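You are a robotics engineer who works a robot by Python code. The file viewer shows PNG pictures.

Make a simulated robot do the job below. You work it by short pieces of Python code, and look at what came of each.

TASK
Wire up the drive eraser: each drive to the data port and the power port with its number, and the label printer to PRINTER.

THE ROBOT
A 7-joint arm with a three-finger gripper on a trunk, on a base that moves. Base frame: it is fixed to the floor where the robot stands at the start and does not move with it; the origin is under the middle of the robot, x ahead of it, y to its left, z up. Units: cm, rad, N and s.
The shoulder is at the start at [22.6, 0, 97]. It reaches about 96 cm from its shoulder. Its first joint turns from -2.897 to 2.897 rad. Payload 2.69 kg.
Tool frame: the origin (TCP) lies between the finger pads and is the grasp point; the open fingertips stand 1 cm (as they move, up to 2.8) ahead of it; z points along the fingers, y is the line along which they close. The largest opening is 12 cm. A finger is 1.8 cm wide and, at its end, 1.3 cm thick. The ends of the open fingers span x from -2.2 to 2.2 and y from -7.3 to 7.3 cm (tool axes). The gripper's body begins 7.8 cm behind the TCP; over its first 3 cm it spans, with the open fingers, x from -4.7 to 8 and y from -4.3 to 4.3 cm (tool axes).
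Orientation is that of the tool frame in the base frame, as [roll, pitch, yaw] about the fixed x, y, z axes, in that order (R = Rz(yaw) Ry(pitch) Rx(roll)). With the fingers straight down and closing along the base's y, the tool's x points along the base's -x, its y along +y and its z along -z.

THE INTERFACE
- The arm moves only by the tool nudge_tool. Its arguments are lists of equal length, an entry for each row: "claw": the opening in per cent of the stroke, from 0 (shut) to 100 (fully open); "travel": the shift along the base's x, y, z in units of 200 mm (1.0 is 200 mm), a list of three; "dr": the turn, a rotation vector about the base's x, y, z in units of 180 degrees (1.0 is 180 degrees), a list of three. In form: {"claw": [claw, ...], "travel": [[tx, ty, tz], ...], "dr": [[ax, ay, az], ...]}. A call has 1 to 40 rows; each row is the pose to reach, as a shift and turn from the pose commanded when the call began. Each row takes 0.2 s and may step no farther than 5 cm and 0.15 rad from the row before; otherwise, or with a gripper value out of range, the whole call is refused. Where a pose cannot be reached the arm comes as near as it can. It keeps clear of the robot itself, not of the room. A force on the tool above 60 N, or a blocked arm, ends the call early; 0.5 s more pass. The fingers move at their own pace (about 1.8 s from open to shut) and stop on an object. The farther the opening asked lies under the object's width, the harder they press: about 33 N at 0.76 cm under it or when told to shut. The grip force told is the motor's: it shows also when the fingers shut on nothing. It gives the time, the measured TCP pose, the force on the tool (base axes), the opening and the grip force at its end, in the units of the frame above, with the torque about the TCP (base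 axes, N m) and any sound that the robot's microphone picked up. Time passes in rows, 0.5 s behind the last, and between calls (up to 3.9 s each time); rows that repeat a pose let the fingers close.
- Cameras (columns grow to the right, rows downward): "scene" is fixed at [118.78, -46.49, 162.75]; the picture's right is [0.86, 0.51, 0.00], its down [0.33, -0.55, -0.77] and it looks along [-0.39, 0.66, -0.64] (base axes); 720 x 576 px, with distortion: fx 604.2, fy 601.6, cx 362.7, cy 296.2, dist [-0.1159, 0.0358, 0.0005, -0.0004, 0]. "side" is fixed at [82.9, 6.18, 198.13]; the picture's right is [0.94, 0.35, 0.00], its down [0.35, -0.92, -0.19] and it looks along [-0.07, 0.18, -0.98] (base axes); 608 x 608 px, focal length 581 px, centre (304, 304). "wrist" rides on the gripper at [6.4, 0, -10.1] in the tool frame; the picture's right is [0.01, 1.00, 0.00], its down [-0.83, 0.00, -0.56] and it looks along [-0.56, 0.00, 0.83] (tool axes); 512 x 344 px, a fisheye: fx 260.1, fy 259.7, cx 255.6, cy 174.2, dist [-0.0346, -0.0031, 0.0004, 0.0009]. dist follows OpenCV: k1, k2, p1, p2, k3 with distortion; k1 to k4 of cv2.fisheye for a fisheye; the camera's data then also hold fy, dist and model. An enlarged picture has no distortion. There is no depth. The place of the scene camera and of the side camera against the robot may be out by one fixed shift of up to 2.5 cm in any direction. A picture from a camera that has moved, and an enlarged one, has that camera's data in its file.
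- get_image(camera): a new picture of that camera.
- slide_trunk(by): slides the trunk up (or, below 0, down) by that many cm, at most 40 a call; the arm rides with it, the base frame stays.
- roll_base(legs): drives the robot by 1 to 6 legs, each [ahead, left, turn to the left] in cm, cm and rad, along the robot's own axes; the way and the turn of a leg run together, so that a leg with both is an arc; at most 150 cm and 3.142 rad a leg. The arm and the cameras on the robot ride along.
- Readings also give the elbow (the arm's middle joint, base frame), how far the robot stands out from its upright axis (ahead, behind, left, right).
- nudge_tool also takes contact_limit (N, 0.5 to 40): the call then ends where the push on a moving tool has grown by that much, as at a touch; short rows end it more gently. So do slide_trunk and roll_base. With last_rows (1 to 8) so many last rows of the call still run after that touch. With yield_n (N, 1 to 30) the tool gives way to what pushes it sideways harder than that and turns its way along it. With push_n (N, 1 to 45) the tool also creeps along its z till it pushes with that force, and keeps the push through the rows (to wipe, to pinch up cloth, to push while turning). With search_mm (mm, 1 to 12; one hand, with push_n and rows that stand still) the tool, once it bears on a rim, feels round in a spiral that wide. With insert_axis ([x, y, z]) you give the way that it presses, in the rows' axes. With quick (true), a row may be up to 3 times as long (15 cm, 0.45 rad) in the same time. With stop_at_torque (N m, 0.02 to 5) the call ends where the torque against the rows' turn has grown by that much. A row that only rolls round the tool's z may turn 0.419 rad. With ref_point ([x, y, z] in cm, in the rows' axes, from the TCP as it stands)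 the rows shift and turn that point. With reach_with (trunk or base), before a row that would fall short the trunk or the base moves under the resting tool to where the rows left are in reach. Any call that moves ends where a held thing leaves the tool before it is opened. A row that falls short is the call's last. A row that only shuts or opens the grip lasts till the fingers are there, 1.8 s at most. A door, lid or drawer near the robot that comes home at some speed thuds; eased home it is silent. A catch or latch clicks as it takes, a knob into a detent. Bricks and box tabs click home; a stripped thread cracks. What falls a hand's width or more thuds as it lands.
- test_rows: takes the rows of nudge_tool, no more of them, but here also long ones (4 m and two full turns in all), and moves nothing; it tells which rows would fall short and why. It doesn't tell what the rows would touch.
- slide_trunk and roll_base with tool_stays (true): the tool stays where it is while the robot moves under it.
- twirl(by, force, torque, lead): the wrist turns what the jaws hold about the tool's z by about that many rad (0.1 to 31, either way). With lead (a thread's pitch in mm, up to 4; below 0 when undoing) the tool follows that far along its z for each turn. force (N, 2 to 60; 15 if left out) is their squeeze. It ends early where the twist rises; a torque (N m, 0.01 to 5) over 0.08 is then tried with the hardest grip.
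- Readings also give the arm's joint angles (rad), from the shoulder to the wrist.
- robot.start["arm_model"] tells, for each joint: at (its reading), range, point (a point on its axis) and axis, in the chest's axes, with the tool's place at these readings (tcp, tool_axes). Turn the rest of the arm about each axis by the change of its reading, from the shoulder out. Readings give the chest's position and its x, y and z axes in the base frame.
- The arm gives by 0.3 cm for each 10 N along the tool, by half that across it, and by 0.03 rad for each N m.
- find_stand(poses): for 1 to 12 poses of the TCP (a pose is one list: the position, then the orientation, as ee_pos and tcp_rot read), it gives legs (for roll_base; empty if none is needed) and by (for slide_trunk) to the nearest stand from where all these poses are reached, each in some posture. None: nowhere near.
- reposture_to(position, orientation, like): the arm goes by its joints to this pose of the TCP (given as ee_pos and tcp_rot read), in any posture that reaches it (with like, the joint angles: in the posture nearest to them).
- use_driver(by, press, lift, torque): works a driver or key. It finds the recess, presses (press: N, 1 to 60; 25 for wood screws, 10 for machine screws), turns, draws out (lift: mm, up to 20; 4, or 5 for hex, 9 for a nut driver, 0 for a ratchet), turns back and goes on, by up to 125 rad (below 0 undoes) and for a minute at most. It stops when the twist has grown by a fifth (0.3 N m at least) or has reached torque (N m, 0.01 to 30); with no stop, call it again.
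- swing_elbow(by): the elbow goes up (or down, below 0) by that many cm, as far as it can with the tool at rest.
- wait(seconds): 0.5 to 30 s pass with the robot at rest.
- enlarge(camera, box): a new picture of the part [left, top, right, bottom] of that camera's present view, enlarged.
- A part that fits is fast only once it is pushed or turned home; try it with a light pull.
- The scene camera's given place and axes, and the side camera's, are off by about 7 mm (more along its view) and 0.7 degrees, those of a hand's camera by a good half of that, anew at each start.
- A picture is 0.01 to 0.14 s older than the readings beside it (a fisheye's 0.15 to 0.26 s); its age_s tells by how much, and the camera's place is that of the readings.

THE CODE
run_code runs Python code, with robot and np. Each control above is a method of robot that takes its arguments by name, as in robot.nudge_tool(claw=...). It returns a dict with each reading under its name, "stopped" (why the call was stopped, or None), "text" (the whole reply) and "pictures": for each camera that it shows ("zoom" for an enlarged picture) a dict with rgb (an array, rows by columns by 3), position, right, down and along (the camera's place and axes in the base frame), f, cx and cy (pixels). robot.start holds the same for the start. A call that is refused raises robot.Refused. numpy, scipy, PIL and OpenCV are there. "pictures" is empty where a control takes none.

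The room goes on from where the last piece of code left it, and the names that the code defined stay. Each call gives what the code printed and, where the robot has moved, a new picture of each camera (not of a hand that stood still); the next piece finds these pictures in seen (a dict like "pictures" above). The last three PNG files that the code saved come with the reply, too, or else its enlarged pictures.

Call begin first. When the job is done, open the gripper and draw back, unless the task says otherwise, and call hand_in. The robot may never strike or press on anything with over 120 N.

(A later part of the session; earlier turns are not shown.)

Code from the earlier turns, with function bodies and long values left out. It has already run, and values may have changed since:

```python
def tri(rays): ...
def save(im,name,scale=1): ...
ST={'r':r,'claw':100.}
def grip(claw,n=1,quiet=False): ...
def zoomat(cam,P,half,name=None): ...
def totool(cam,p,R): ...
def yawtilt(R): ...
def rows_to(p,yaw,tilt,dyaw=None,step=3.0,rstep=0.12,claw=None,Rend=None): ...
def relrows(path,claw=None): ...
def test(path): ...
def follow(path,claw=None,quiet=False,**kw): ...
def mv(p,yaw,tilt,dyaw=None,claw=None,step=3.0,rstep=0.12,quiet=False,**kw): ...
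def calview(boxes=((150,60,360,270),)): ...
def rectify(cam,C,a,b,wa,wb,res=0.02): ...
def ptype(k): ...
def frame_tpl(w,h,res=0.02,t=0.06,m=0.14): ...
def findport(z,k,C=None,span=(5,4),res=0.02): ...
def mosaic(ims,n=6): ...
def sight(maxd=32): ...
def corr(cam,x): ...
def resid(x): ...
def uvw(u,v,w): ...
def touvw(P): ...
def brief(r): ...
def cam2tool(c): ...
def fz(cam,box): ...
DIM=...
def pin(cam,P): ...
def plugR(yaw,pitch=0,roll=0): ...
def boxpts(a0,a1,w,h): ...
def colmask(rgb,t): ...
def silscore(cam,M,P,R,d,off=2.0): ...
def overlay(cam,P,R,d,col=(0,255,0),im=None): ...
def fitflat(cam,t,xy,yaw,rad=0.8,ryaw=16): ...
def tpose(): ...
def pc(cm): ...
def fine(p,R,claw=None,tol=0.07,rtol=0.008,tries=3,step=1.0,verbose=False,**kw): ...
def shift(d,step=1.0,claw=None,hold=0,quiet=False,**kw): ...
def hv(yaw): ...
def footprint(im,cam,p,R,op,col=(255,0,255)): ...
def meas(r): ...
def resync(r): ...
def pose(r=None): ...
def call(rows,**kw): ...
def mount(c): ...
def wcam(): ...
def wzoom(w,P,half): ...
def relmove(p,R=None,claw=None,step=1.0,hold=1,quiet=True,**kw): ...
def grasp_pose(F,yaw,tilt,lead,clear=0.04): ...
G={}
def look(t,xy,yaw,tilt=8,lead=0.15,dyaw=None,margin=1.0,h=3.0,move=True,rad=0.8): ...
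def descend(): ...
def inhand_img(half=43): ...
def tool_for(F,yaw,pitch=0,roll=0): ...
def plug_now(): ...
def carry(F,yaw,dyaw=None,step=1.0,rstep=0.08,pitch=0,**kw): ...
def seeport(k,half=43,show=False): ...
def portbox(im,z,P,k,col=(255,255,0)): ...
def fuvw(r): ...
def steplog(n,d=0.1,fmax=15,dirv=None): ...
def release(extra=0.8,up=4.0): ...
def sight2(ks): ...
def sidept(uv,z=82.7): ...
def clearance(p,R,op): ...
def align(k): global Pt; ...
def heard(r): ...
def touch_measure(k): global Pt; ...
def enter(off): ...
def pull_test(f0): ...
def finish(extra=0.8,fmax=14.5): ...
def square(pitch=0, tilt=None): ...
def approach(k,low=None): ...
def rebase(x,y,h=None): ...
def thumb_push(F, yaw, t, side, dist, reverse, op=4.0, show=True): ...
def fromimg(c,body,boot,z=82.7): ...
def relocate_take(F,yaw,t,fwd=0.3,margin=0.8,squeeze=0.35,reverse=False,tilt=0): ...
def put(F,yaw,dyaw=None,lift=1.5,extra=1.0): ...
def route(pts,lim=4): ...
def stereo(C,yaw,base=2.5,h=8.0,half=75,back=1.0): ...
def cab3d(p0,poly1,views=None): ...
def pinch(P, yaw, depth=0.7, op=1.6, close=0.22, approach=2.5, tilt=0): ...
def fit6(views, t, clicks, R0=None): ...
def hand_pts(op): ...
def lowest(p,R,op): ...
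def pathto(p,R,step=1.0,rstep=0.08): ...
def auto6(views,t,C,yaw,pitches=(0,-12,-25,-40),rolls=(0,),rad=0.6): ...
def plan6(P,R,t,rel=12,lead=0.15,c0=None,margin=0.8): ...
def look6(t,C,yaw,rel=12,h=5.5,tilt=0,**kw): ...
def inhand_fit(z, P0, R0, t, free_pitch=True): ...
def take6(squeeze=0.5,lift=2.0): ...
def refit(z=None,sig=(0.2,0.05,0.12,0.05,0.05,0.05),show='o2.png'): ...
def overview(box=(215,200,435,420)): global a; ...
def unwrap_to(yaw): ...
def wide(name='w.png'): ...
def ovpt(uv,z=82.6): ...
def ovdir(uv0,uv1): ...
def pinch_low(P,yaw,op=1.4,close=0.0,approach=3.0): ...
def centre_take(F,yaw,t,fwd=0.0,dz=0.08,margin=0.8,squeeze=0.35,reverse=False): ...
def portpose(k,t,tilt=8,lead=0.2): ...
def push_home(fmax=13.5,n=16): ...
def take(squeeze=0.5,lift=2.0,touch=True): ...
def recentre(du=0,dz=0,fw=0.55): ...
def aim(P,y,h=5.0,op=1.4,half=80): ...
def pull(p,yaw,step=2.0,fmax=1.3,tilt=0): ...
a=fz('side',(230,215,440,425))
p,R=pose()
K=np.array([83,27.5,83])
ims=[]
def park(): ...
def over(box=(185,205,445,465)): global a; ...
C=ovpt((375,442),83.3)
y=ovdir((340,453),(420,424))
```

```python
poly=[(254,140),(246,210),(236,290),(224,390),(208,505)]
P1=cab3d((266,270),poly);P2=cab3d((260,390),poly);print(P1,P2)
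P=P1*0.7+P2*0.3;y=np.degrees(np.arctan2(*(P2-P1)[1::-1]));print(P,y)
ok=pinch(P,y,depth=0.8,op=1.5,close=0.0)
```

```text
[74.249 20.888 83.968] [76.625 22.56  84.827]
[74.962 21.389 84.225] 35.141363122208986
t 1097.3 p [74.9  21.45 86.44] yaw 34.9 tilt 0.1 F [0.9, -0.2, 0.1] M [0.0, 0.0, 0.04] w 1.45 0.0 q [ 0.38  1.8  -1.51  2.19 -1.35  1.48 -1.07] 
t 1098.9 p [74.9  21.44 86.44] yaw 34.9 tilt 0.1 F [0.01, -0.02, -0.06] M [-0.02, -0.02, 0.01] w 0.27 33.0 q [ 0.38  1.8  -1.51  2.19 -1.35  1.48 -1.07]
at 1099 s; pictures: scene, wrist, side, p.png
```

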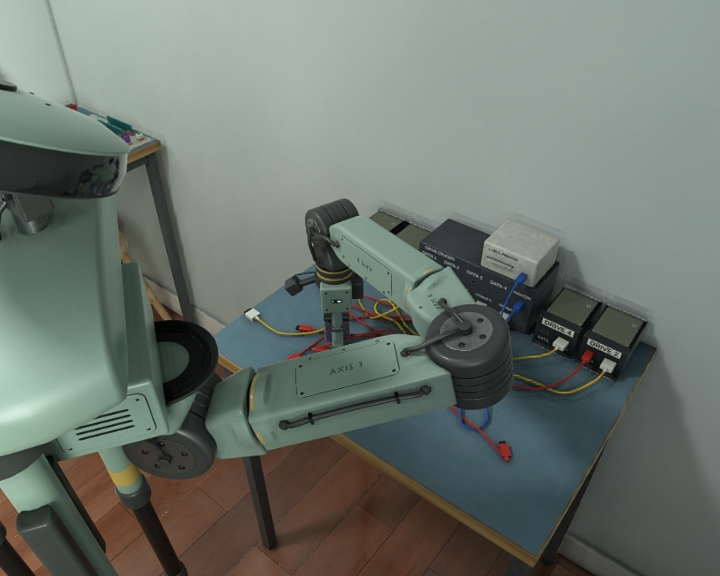

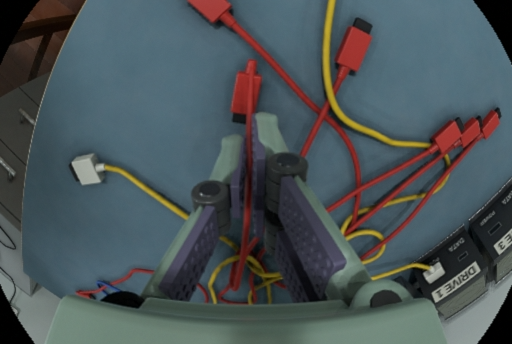

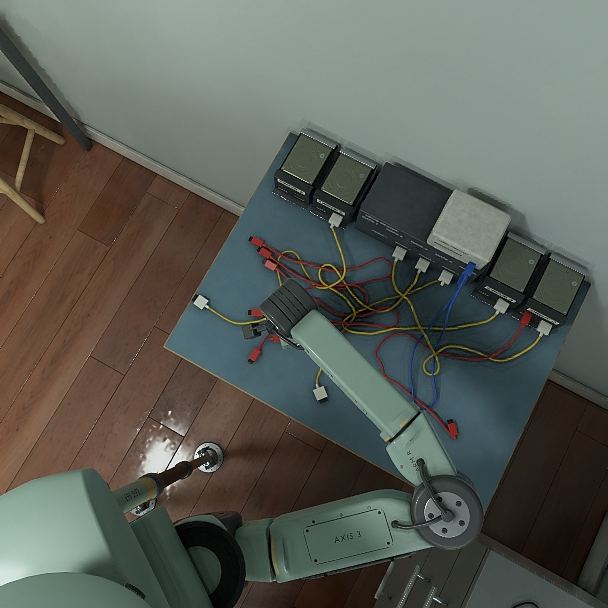

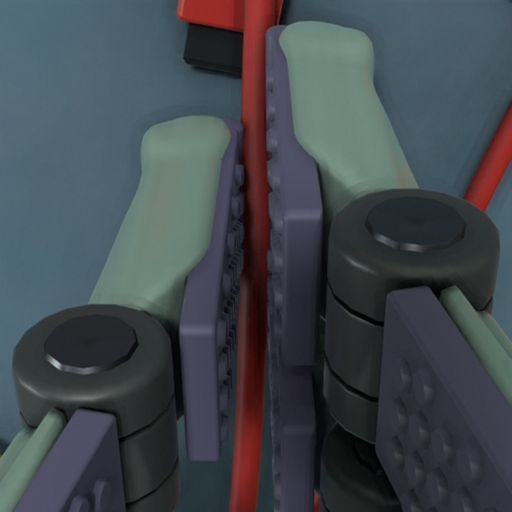

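```python
K=np.array([83,28.0])
def polar(K,ang,rad,z):return np.r_[K[:2]+hv(np.radians(ang))[:2]*rad,z]
for ang,rad,z_ in((-142,10,90.5),(-120,10,91),(-95,10.5,91),(-75,11,90.5),(-62,12,89.5)):
    r=mv(polar(K,ang,rad,z_),ang+180,0,step=0.8,contact_limit=3,quiet=True)
brief(r);ims=[wzoom(wcam(),polar(K,-62,17,84),70)['rgb']]
for ang,rad,z_ in((-62,12,88.0),(-62,9.5,86.0)):
    r=mv(polar(K,ang,rad,z_),ang+180,0,step=0.4,contact_limit=3,quiet=True)
    ims.append(wzoom(wcam(),polar(K,-62,17,83),70)['rgb'])
save(np.hstack(ims),'s.png')
```

```text
t 1109.8 p [88.44 17.32 89.43] yaw 118.4 tilt 0.3 F [0.3, 0.0, -0.2] M [0.02, 0.01, 0.0] w 0.27 32.6 q [ 0.75  1.6  -1.31  2.24 -1.39  1.75 -2.83]
at 1113 s; pictures: scene, wrist, side, s.png
```

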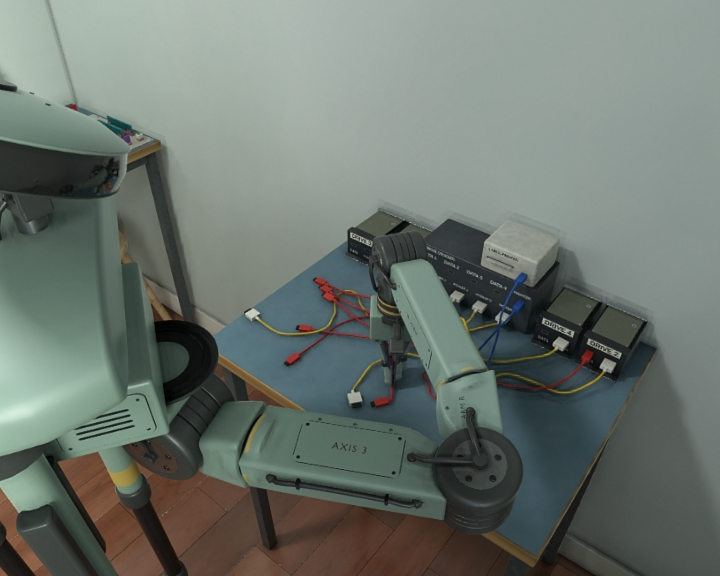

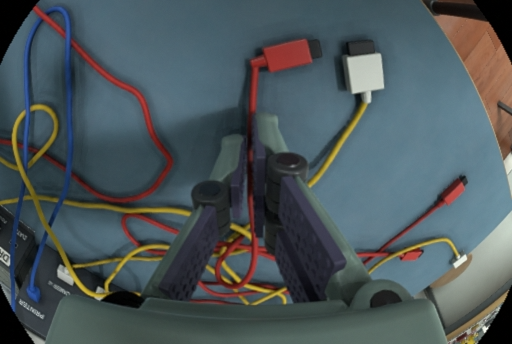

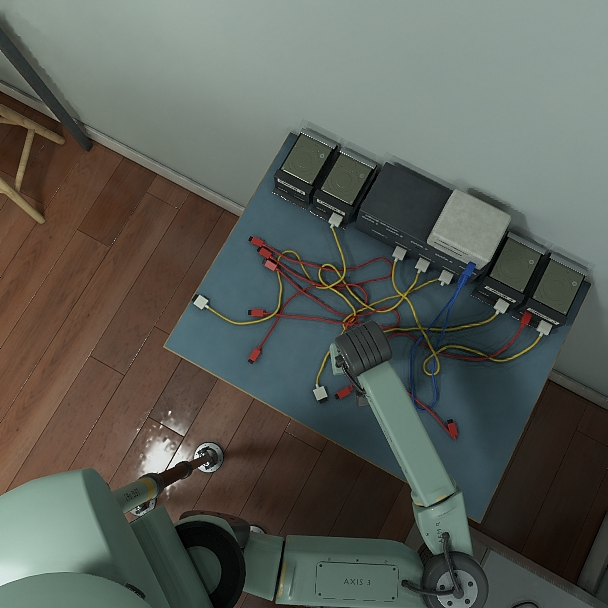

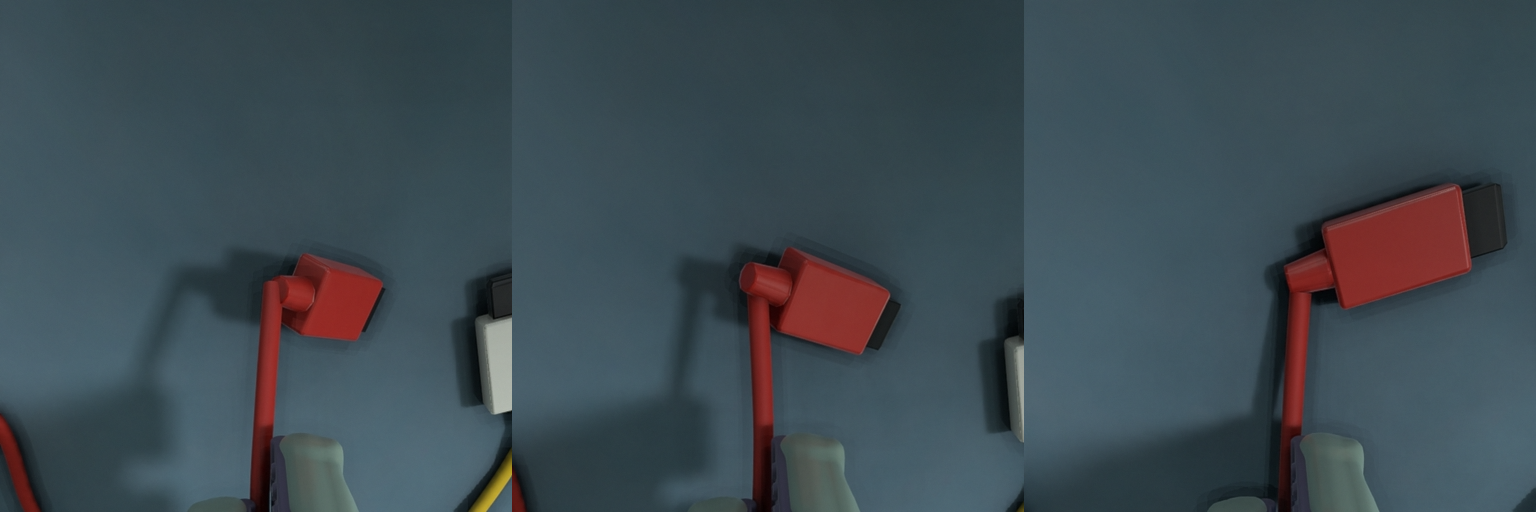

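```python
r=mv(polar(K,-47,9.8,85.8),118,0,step=0.4,contact_limit=3)
grip(pc(1.5),3,True);shift([0,0,6],step=0.8,quiet=True)
c,y=fromimg(a,(474/1.5,661/1.5),(463/1.5,634/1.5));print(c,y)
mv([83.5,15,93],y,0,dyaw=unwrap_to(y),quiet=True)
look('Y',c,y,tilt=6,lead=0.15,margin=0.8)
b=fz('side',(230,215,440,425));save(b['rgb'],'b.png',1.5)
```

```text
t 1114.9 p [89.53 20.85 85.73] yaw 118.0 tilt -0.2 F [1.0, -0.2, 0.0] M [-0.03, 0.0, 0.0] w 0.27 32.7 q [ 0.7   1.57 -1.42  2.14 -1.49  1.7  -2.88] 
[84.    12.045 82.7  ] -47.47505678449387
plug [84.74  11.337 82.38 ] yaw -46.7 score 0.77 q [ 0.68  1.89 -1.44  2.37 -1.23  1.53  0.24]
at 1125 s; pictures: scene, wrist, side, o.png, b.png
```

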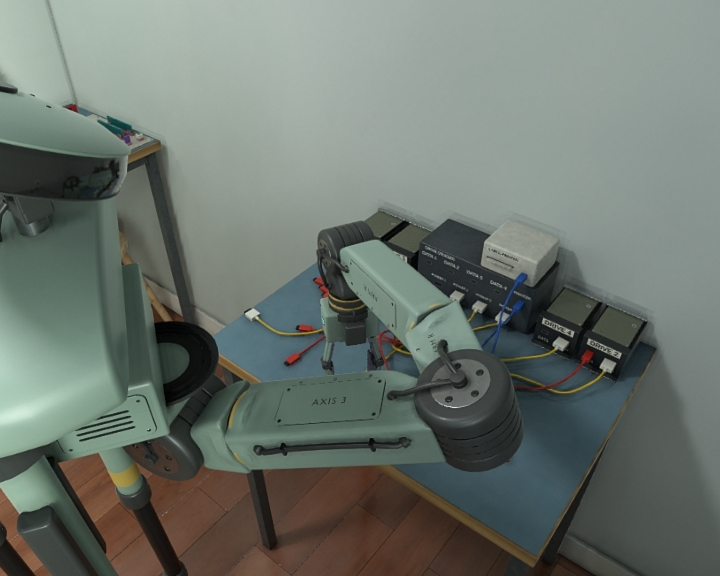

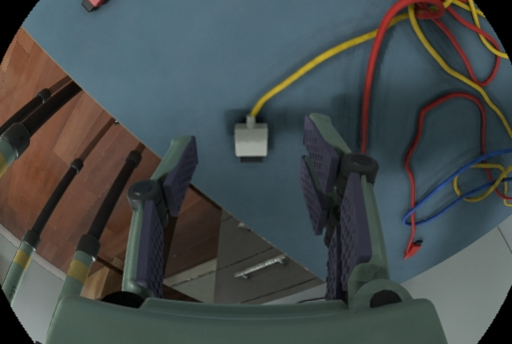

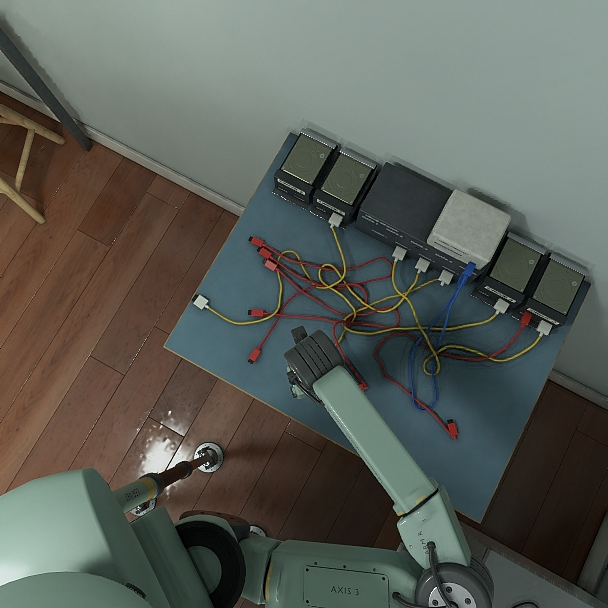

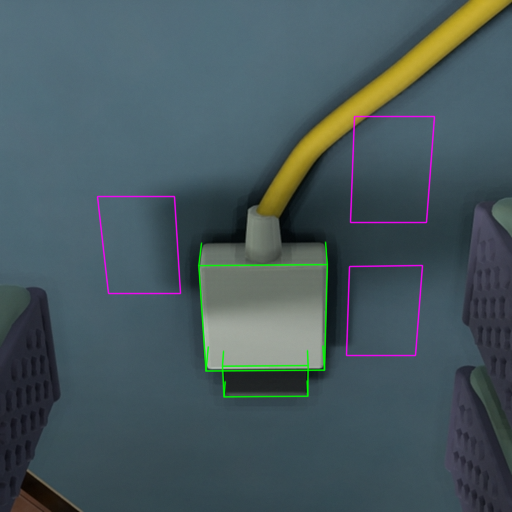

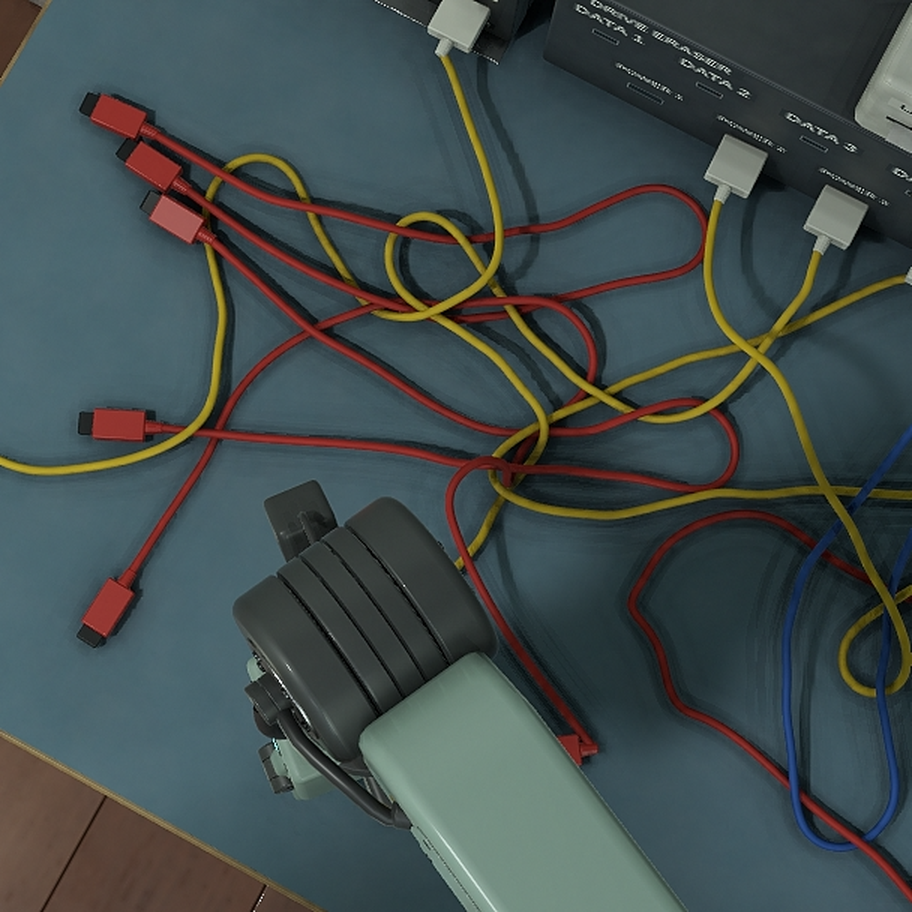

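```python
G['op']=2.2+0.6
ok=take(touch=False);square(0)
def ppull(pts,fmax=1.3):
    for F,yw in pts:
        r=carry(np.array(F,float),yw,step=0.6,contact_limit=3,quiet=True)
        r2=grip(ST['claw'],5,True);f=np.array(r2['mean force']);print('  ',np.round(plug_now()[0],1),f)
        if np.linalg.norm(f)>fmax or 'out of reach' in r['text']:print('  limit',r['text'][:200] if 'out of reach' in r['text'] else '');return False
    return True
if ok:
    ok=ppull([(polar(K,-100,17,84.5),-80),(polar(K,-120,17,84.8),-110),(polar(K,-140,17.5,85),-138),(polar(K,-148,19.5,85),-148),(polar(K,-150,21.5,85),-150)])
    b=fz('side',(230,215,440,425));save(b['rgb'],'b.png',1.5);wide()
```

```text
second look [-0.088  0.001  0.   ] -0.1 0.80
t 1129.3 p [82.91 13.24 85.28] yaw -46.8 tilt 5.6 F [-0.3, -1.0, 0.6] M [-0.01, -0.03, 0.02] w 2.81 0.0 q [ 0.68  1.86 -1.52  2.39 -1.31  1.49  0.25] 
t 1131.1 p [82.92 13.28 85.22] yaw -46.7 tilt 6.1 F [1.28, 0.68, 1.3] M [0.04, 0.01, -0.02] w 2.22 19.0 q [ 0.67  1.86 -1.52  2.39 -1.31  1.49  0.25] 
in hand [-2.337 -0.101  3.088] yaw off -0.2 score 0.60
t 1132.4 p [82.94 13.17 87.3 ] yaw -46.7 tilt 6.1 F [-1.1, -0.4, 0.4] M [0.01, -0.03, 0.02] w 2.22 19.2 q [ 0.68  1.88 -1.46  2.38 -1.25  1.52  0.23] 
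   [80.1 11.4 84.5] [-0.03  0.35 -0.12]
   [74.5 13.1 84.8] [ 0.25  0.35 -0.06]
   [69.6 16.8 85. ] [ 0.6   0.28 -0.23]
   [66.6 17.7 84.9] [ 0.8   0.57 -0.06]
   [64.4 17.2 85. ] [ 2.08  1.17 -0.22]
  limit
at 1148 s; pictures: scene, wrist, side, o.png, b.png, w.png
```

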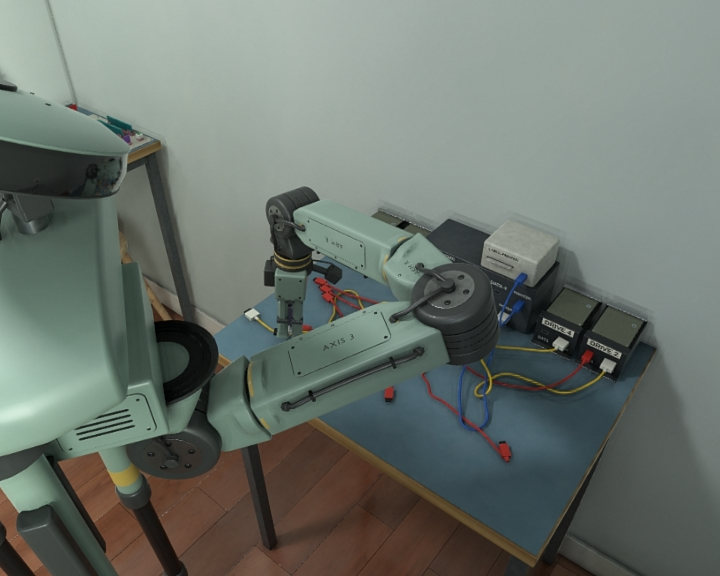

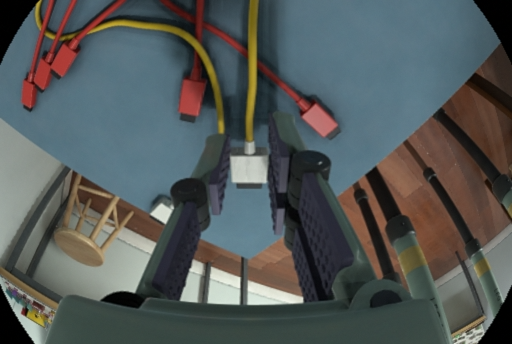

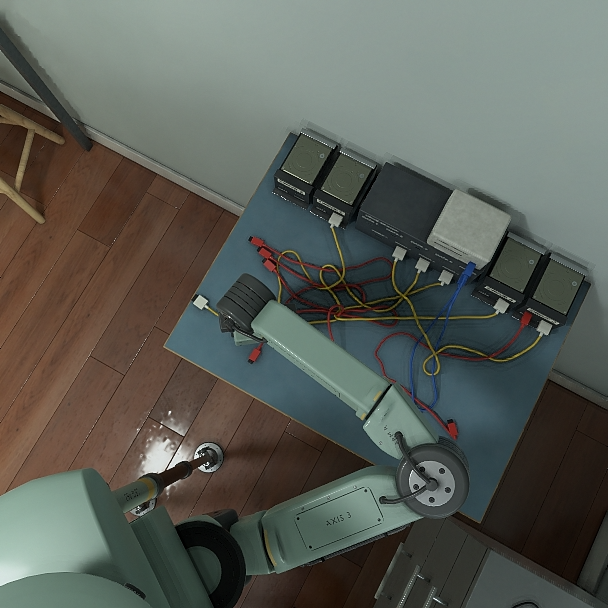

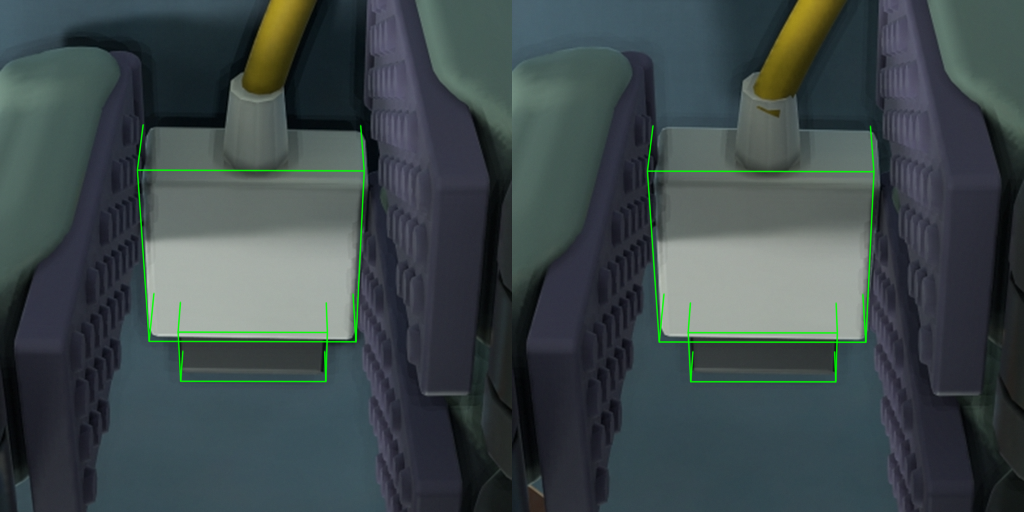

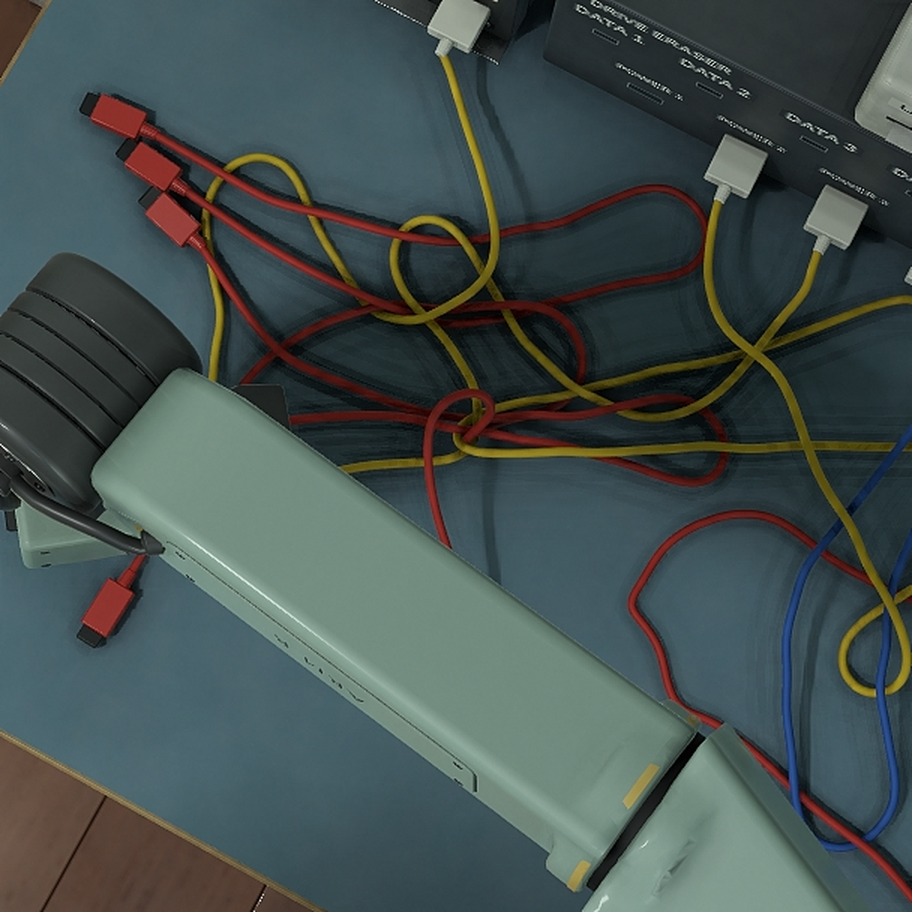

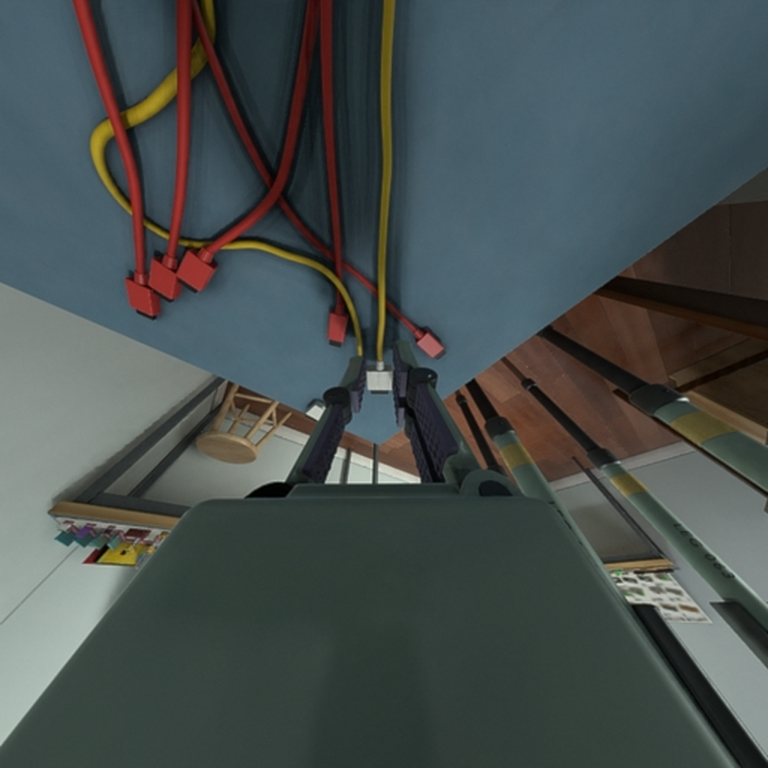

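```python
ok=ppull([(polar(K,-145,17,85),-145),(polar(K,-125,16,84.6),-120),(polar(K,-100,15.5,84.2),-90)],fmax=2)
put(polar(K,-98,15.5,0),-85,lift=0.1)
over((215,215,455,455))
```

```text
[68.8 18.3 85.1] [-0.02 -0.19  0.1 ]
   [73.9 14.9 84.5] [-0.27 -0.3   0.01]
   [80.2 12.8 84.3] [ 0.19  0.25 -0.05]
t 1160.1 p [80.69 15.15 85.17] yaw -84.8 tilt 6.1 F [0.1, 0.1, 0.2] M [-0.01, -0.04, 0.06] w 2.22 18.7 q [ 0.58  1.7  -1.47  2.31 -1.32  1.62  0.94] 
t 1160.6 p [80.75 15.21 85.25] yaw -85.2 tilt 6.0 F [-0.1, -0.2, 0.9] M [-0.04, -0.02, -0.02] w 2.22 19.1 q [ 0.58  1.7  -1.48  2.31 -1.32  1.62  0.95]
at 1168 s; pictures: scene, wrist, side, ov.png
```

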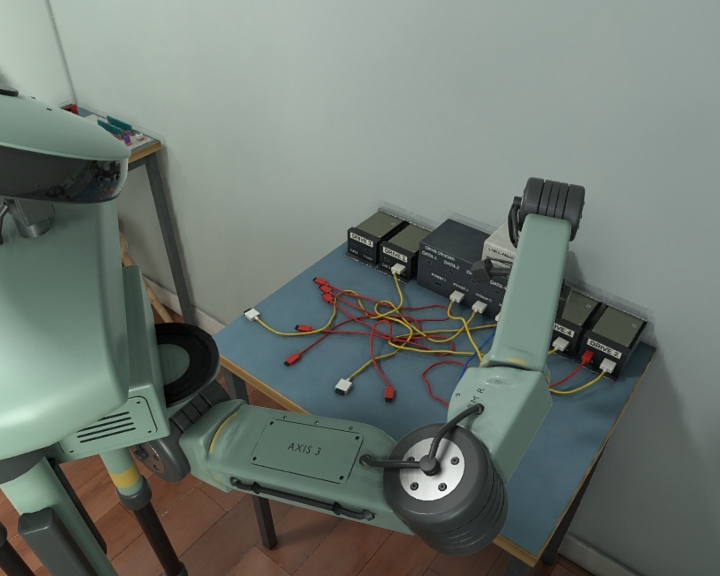

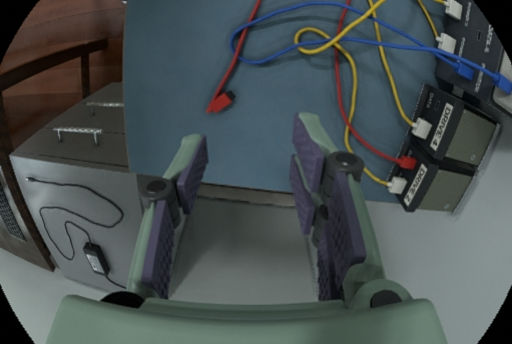

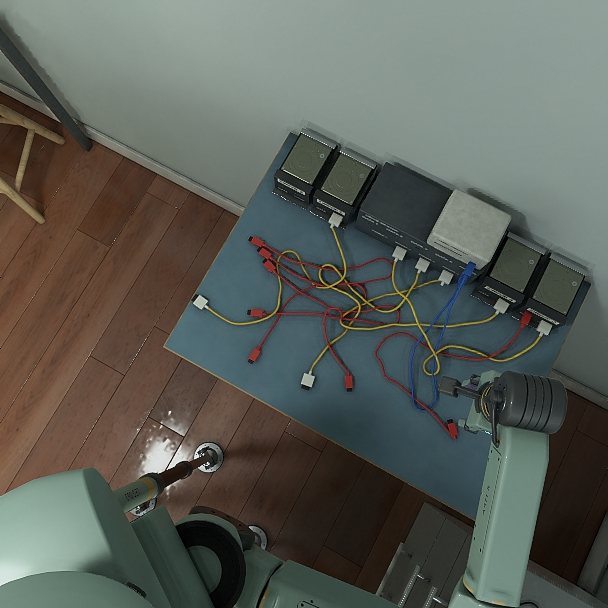

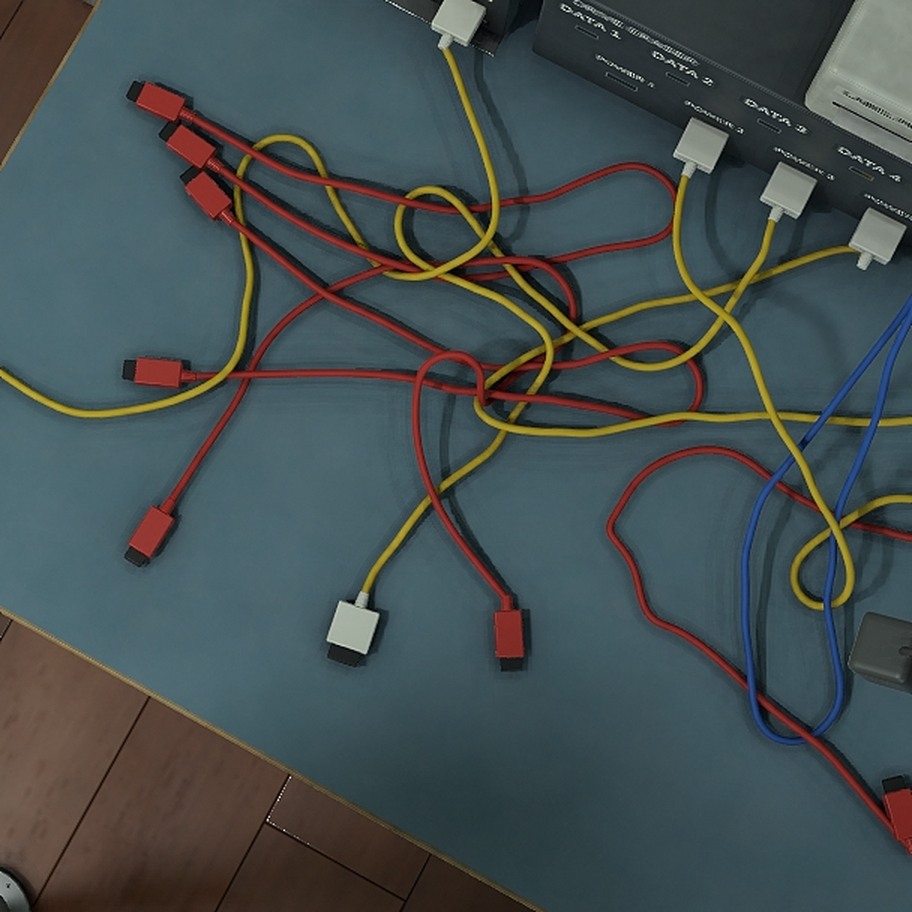

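```python
c,y=fromimg(a,(510/1.5,635/1.5),(508/1.5,600/1.5));print(c,y,ovpt((230,605)),ovpt((485,400)))
mv([c[0],c[1]+2,98],y,0,dyaw=unwrap_to(y),quiet=True)
look('R',c,y,tilt=0,lead=-0.4,margin=0.8)
```

```text
[88.55  16.071 82.7  ] -67.17687856455771 [74.575 12.502 82.6  ] [83.249 27.129 82.6  ]
plug [88.862 15.072 82.31 ] yaw -66.6 score 0.80 q [ 0.82  1.83 -1.43  2.27 -1.29  1.5   0.37]
at 1172 s; pictures: scene, wrist, side, o.png
```

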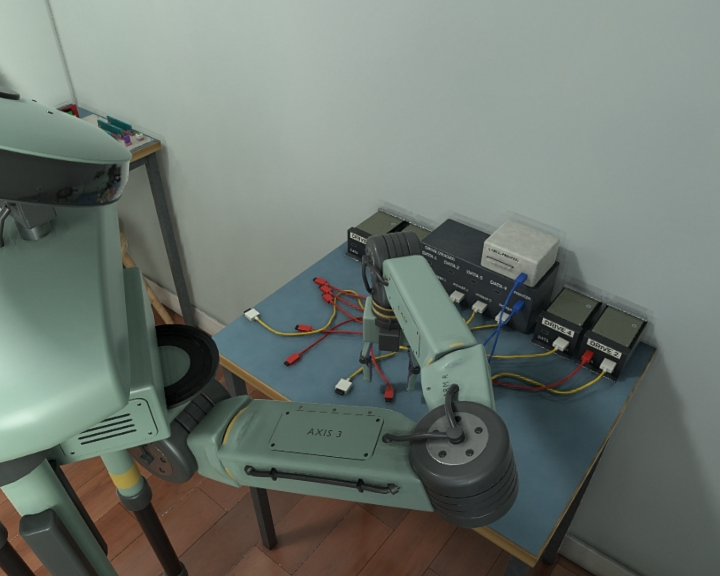

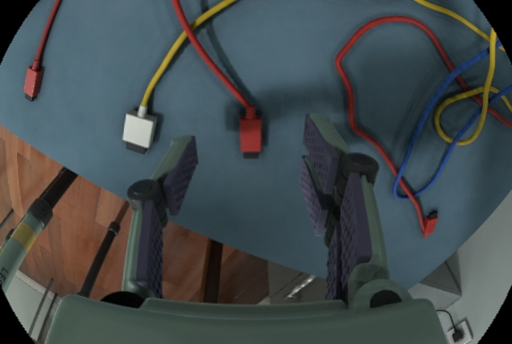

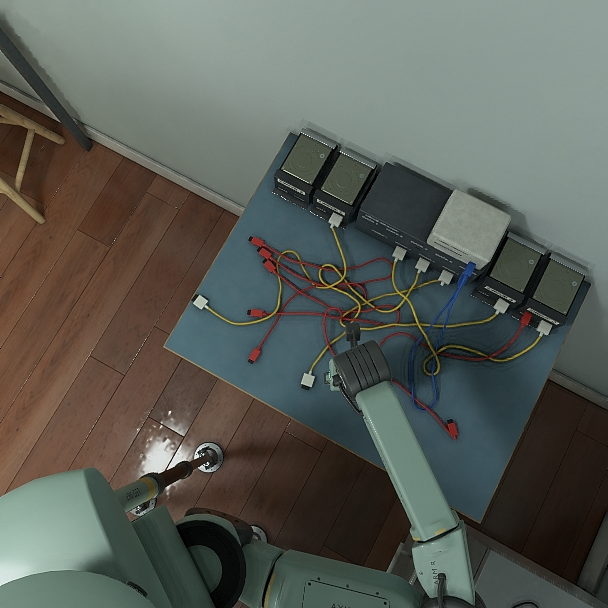

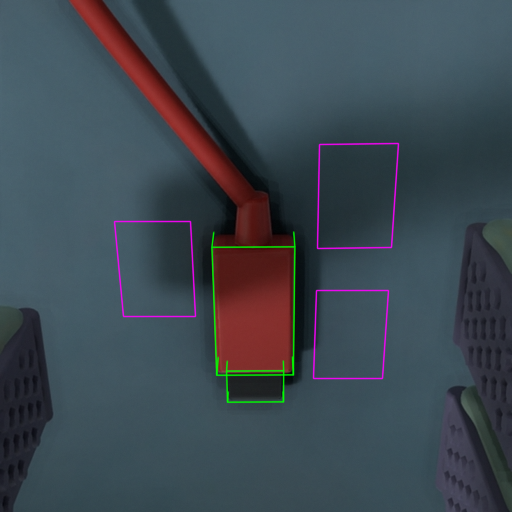

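```python
K=np.array([83.2,27.1])
ok=take(touch=False);square(0)
if ok:
    ok=ppull([(polar(K,-70,15,86.5),-70),(polar(K,-90,18,86.5),-90),(polar(K,-110,19,86),-110),(polar(K,-124,19,84.5),-124)],fmax=1.5)
    if ok:put(polar(K,-124,18.5,0),-124,lift=0.1)
over((215,215,455,455))
```

```text
second look [-0.015  0.04   0.   ] -0.2 0.80
t 1176.7 p [88.05 16.83 85.03] yaw -66.4 tilt 0.2 F [0.6, 0.1, 0.4] M [0.01, -0.02, -0.03] w 2.16 0.0 q [ 0.79  1.8  -1.51  2.28 -1.35  1.47  0.37] 
t 1178.7 p [88.05 16.83 85.01] yaw -66.4 tilt 0.2 F [-0.06, -0.14, -0.1] M [-0.02, 0.03, 0.0] w 1.43 19.2 q [ 0.79  1.8  -1.51  2.28 -1.35  1.47  0.37] 
in hand [-1.918 -0.035  2.711] yaw off 0.1 score 0.76
t 1180.1 p [88.05 16.87 87.08] yaw -66.4 tilt 0.2 F [0.3, 0.5, 0.0] M [-0.01, 0.03, 0.0] w 1.43 19.3 q [ 0.8   1.82 -1.46  2.26 -1.3   1.49  0.36] 
   [88.3 13.1 86.6] [ 0.1  -0.16  0.02]
   [83.3  9.1 86.3] [ 0.08 -0.05  0.12]
   [76.7  9.2 85.9] [-0.01  0.09 -0.05]
   [72.6 11.4 84.7] [ 0.33 -0.26  0.12]
t 1196.0 p [73.9  13.33 84.97] yaw -124.1 tilt 0.0 F [-0.8, -0.7, 0.0] M [0.03, 0.02, -0.01] w 1.43 19.7 q [ 0.48  1.88 -1.5   2.45 -1.32  1.38  1.85] 
t 1196.5 p [73.94 13.34 84.96] yaw -124.1 tilt 0.0 F [-0.6, 0.2, 0.1] M [0.0, 0.0, 0.02] w 1.43 19.9 q [ 0.48  1.88 -1.5   2.45 -1.32  1.38  1.85]
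at 1204 s; pictures: scene, wrist, side, o.png, ov.png
```

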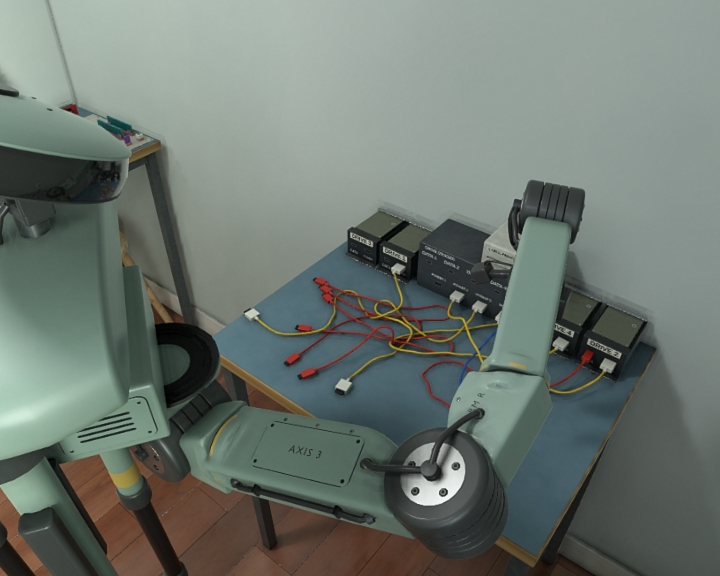

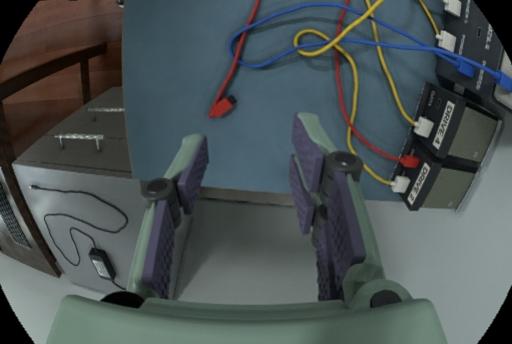

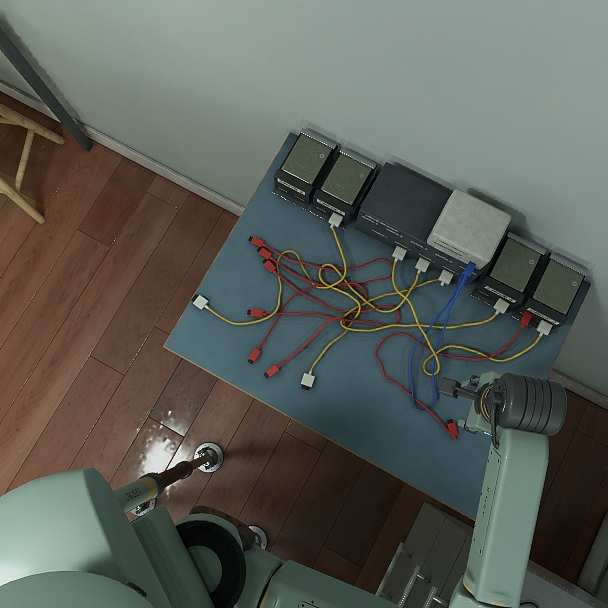

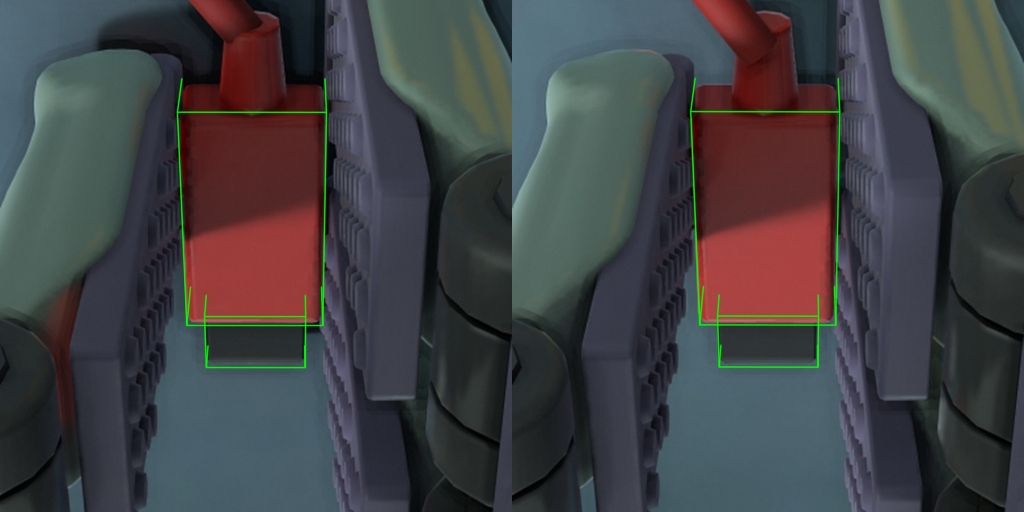

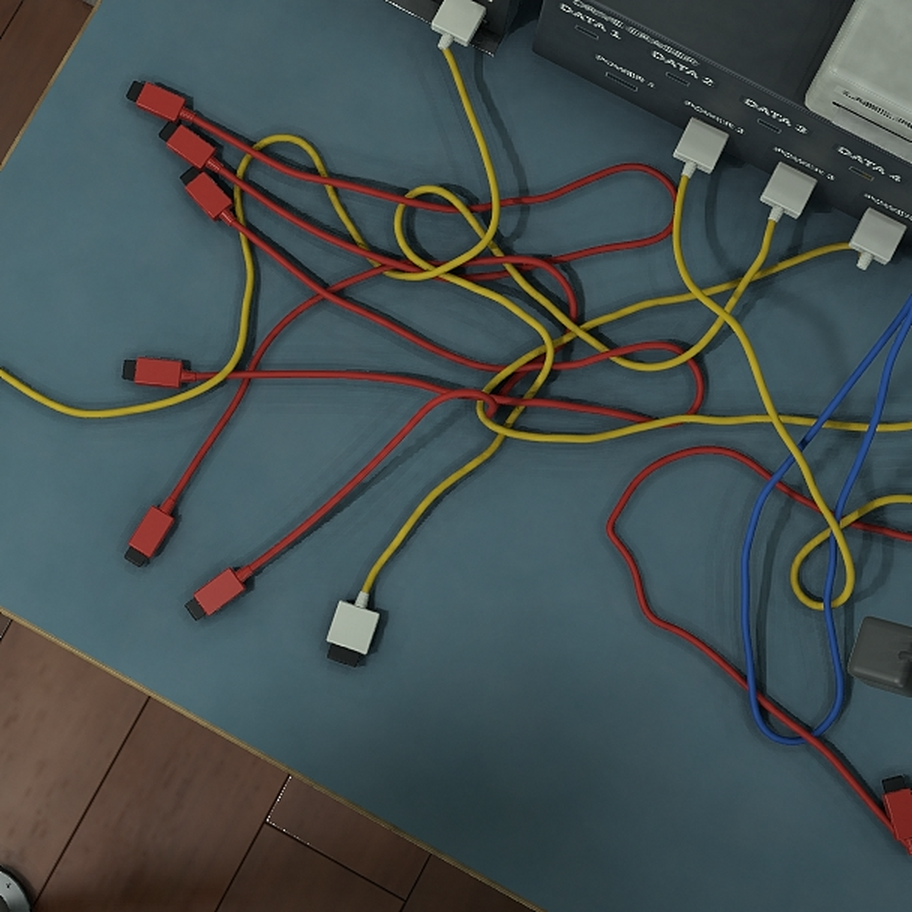

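```python
b=fz('side',(400,380,500,480));
c,y=fromimg(b,(315,295),(328,345));print(c,y);save(b['rgb'],'b.png')
mv([110,12,96],-60,0,dyaw=unwrap_to(-60),quiet=True)
vs=stereo(np.r_[c[:2],82.8],-60,base=2.5,h=7,half=55,back=0.5)
```

```text
[109.966  14.612  82.7  ] 122.61534009073752
at 1209 s; pictures: scene, wrist, side, b.png, s.png
```

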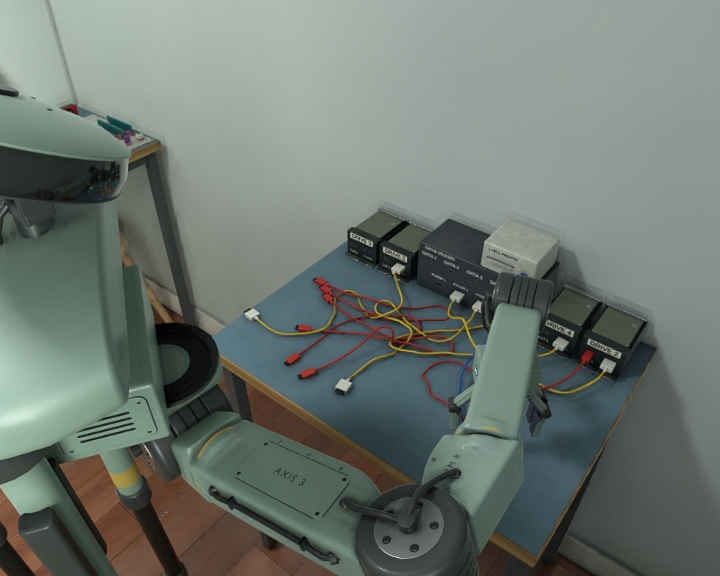

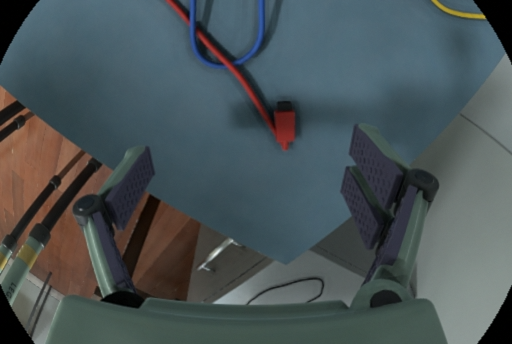

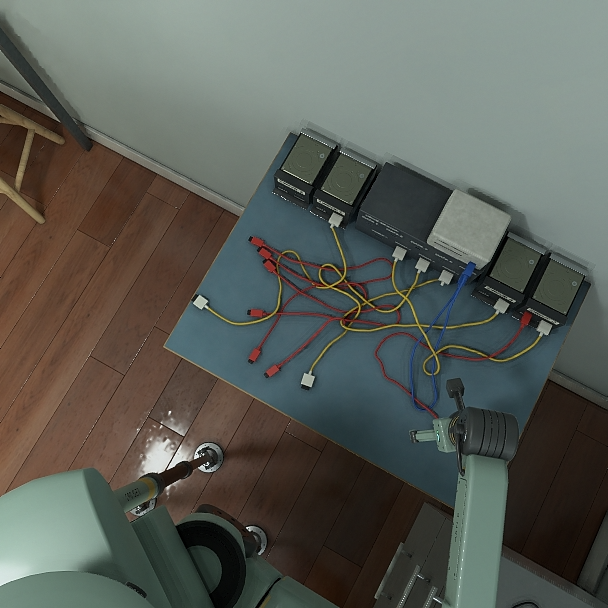

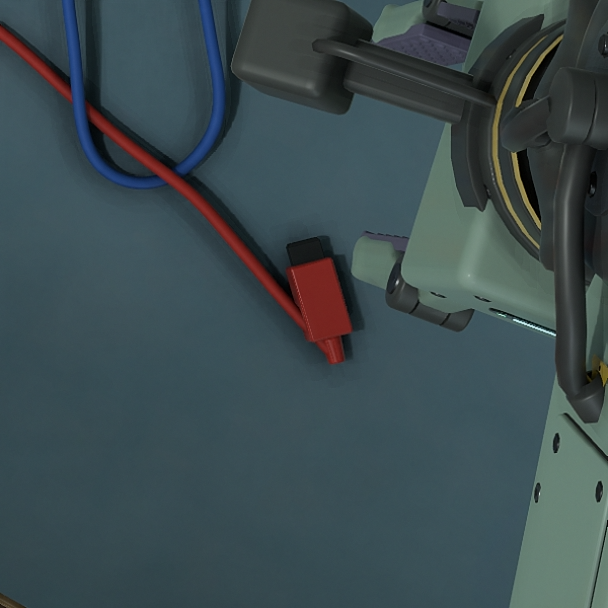

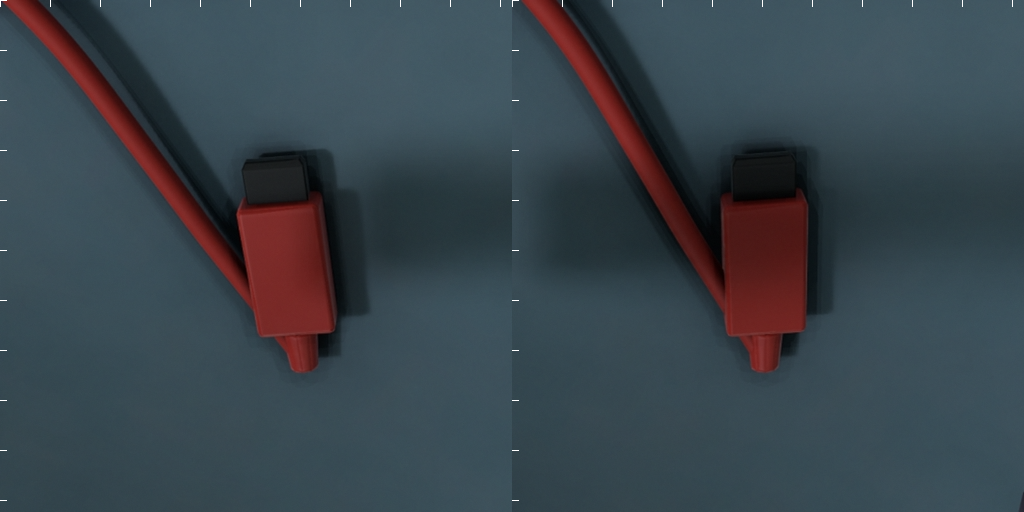

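```python
F,yw,s=fitflat(vs[1],'R',c[:2],np.radians(122),rad=0.8);print(F,np.degrees(yw),s)
save(overlay(vs[1],F,plugR(yw),DIM['R']),'a.png')
ok=centre_take(F,yw,'R',fwd=0.5,dz=0.3,margin=0.6,squeeze=0.45,reverse=True);print(ok)
save(inhand_img(60)['rgb'],'p.png')
```

```text
[109.477  15.608  82.31 ] 124.12830914000557 0.6004658273295095
t 1213.5 p [109.81  15.02  85.18] yaw -55.8 tilt -0.1 F [0.2, -0.8, -0.3] M [-0.03, 0.02, 0.02] w 2.01 0.1 q [ 1.08  1.75 -1.56  1.93 -1.39  1.52 -0.45] 
t 1215.5 p [109.8   15.02  85.18] yaw -55.9 tilt -0.1 F [-0.16, -0.14, 0.1] M [0.02, -0.03, 0.01] w 1.4 17.0 q [ 1.08  1.76 -1.56  1.94 -1.4   1.51 -0.44] 
True
at 1216 s; pictures: scene, wrist, side, a.png, p.png
```

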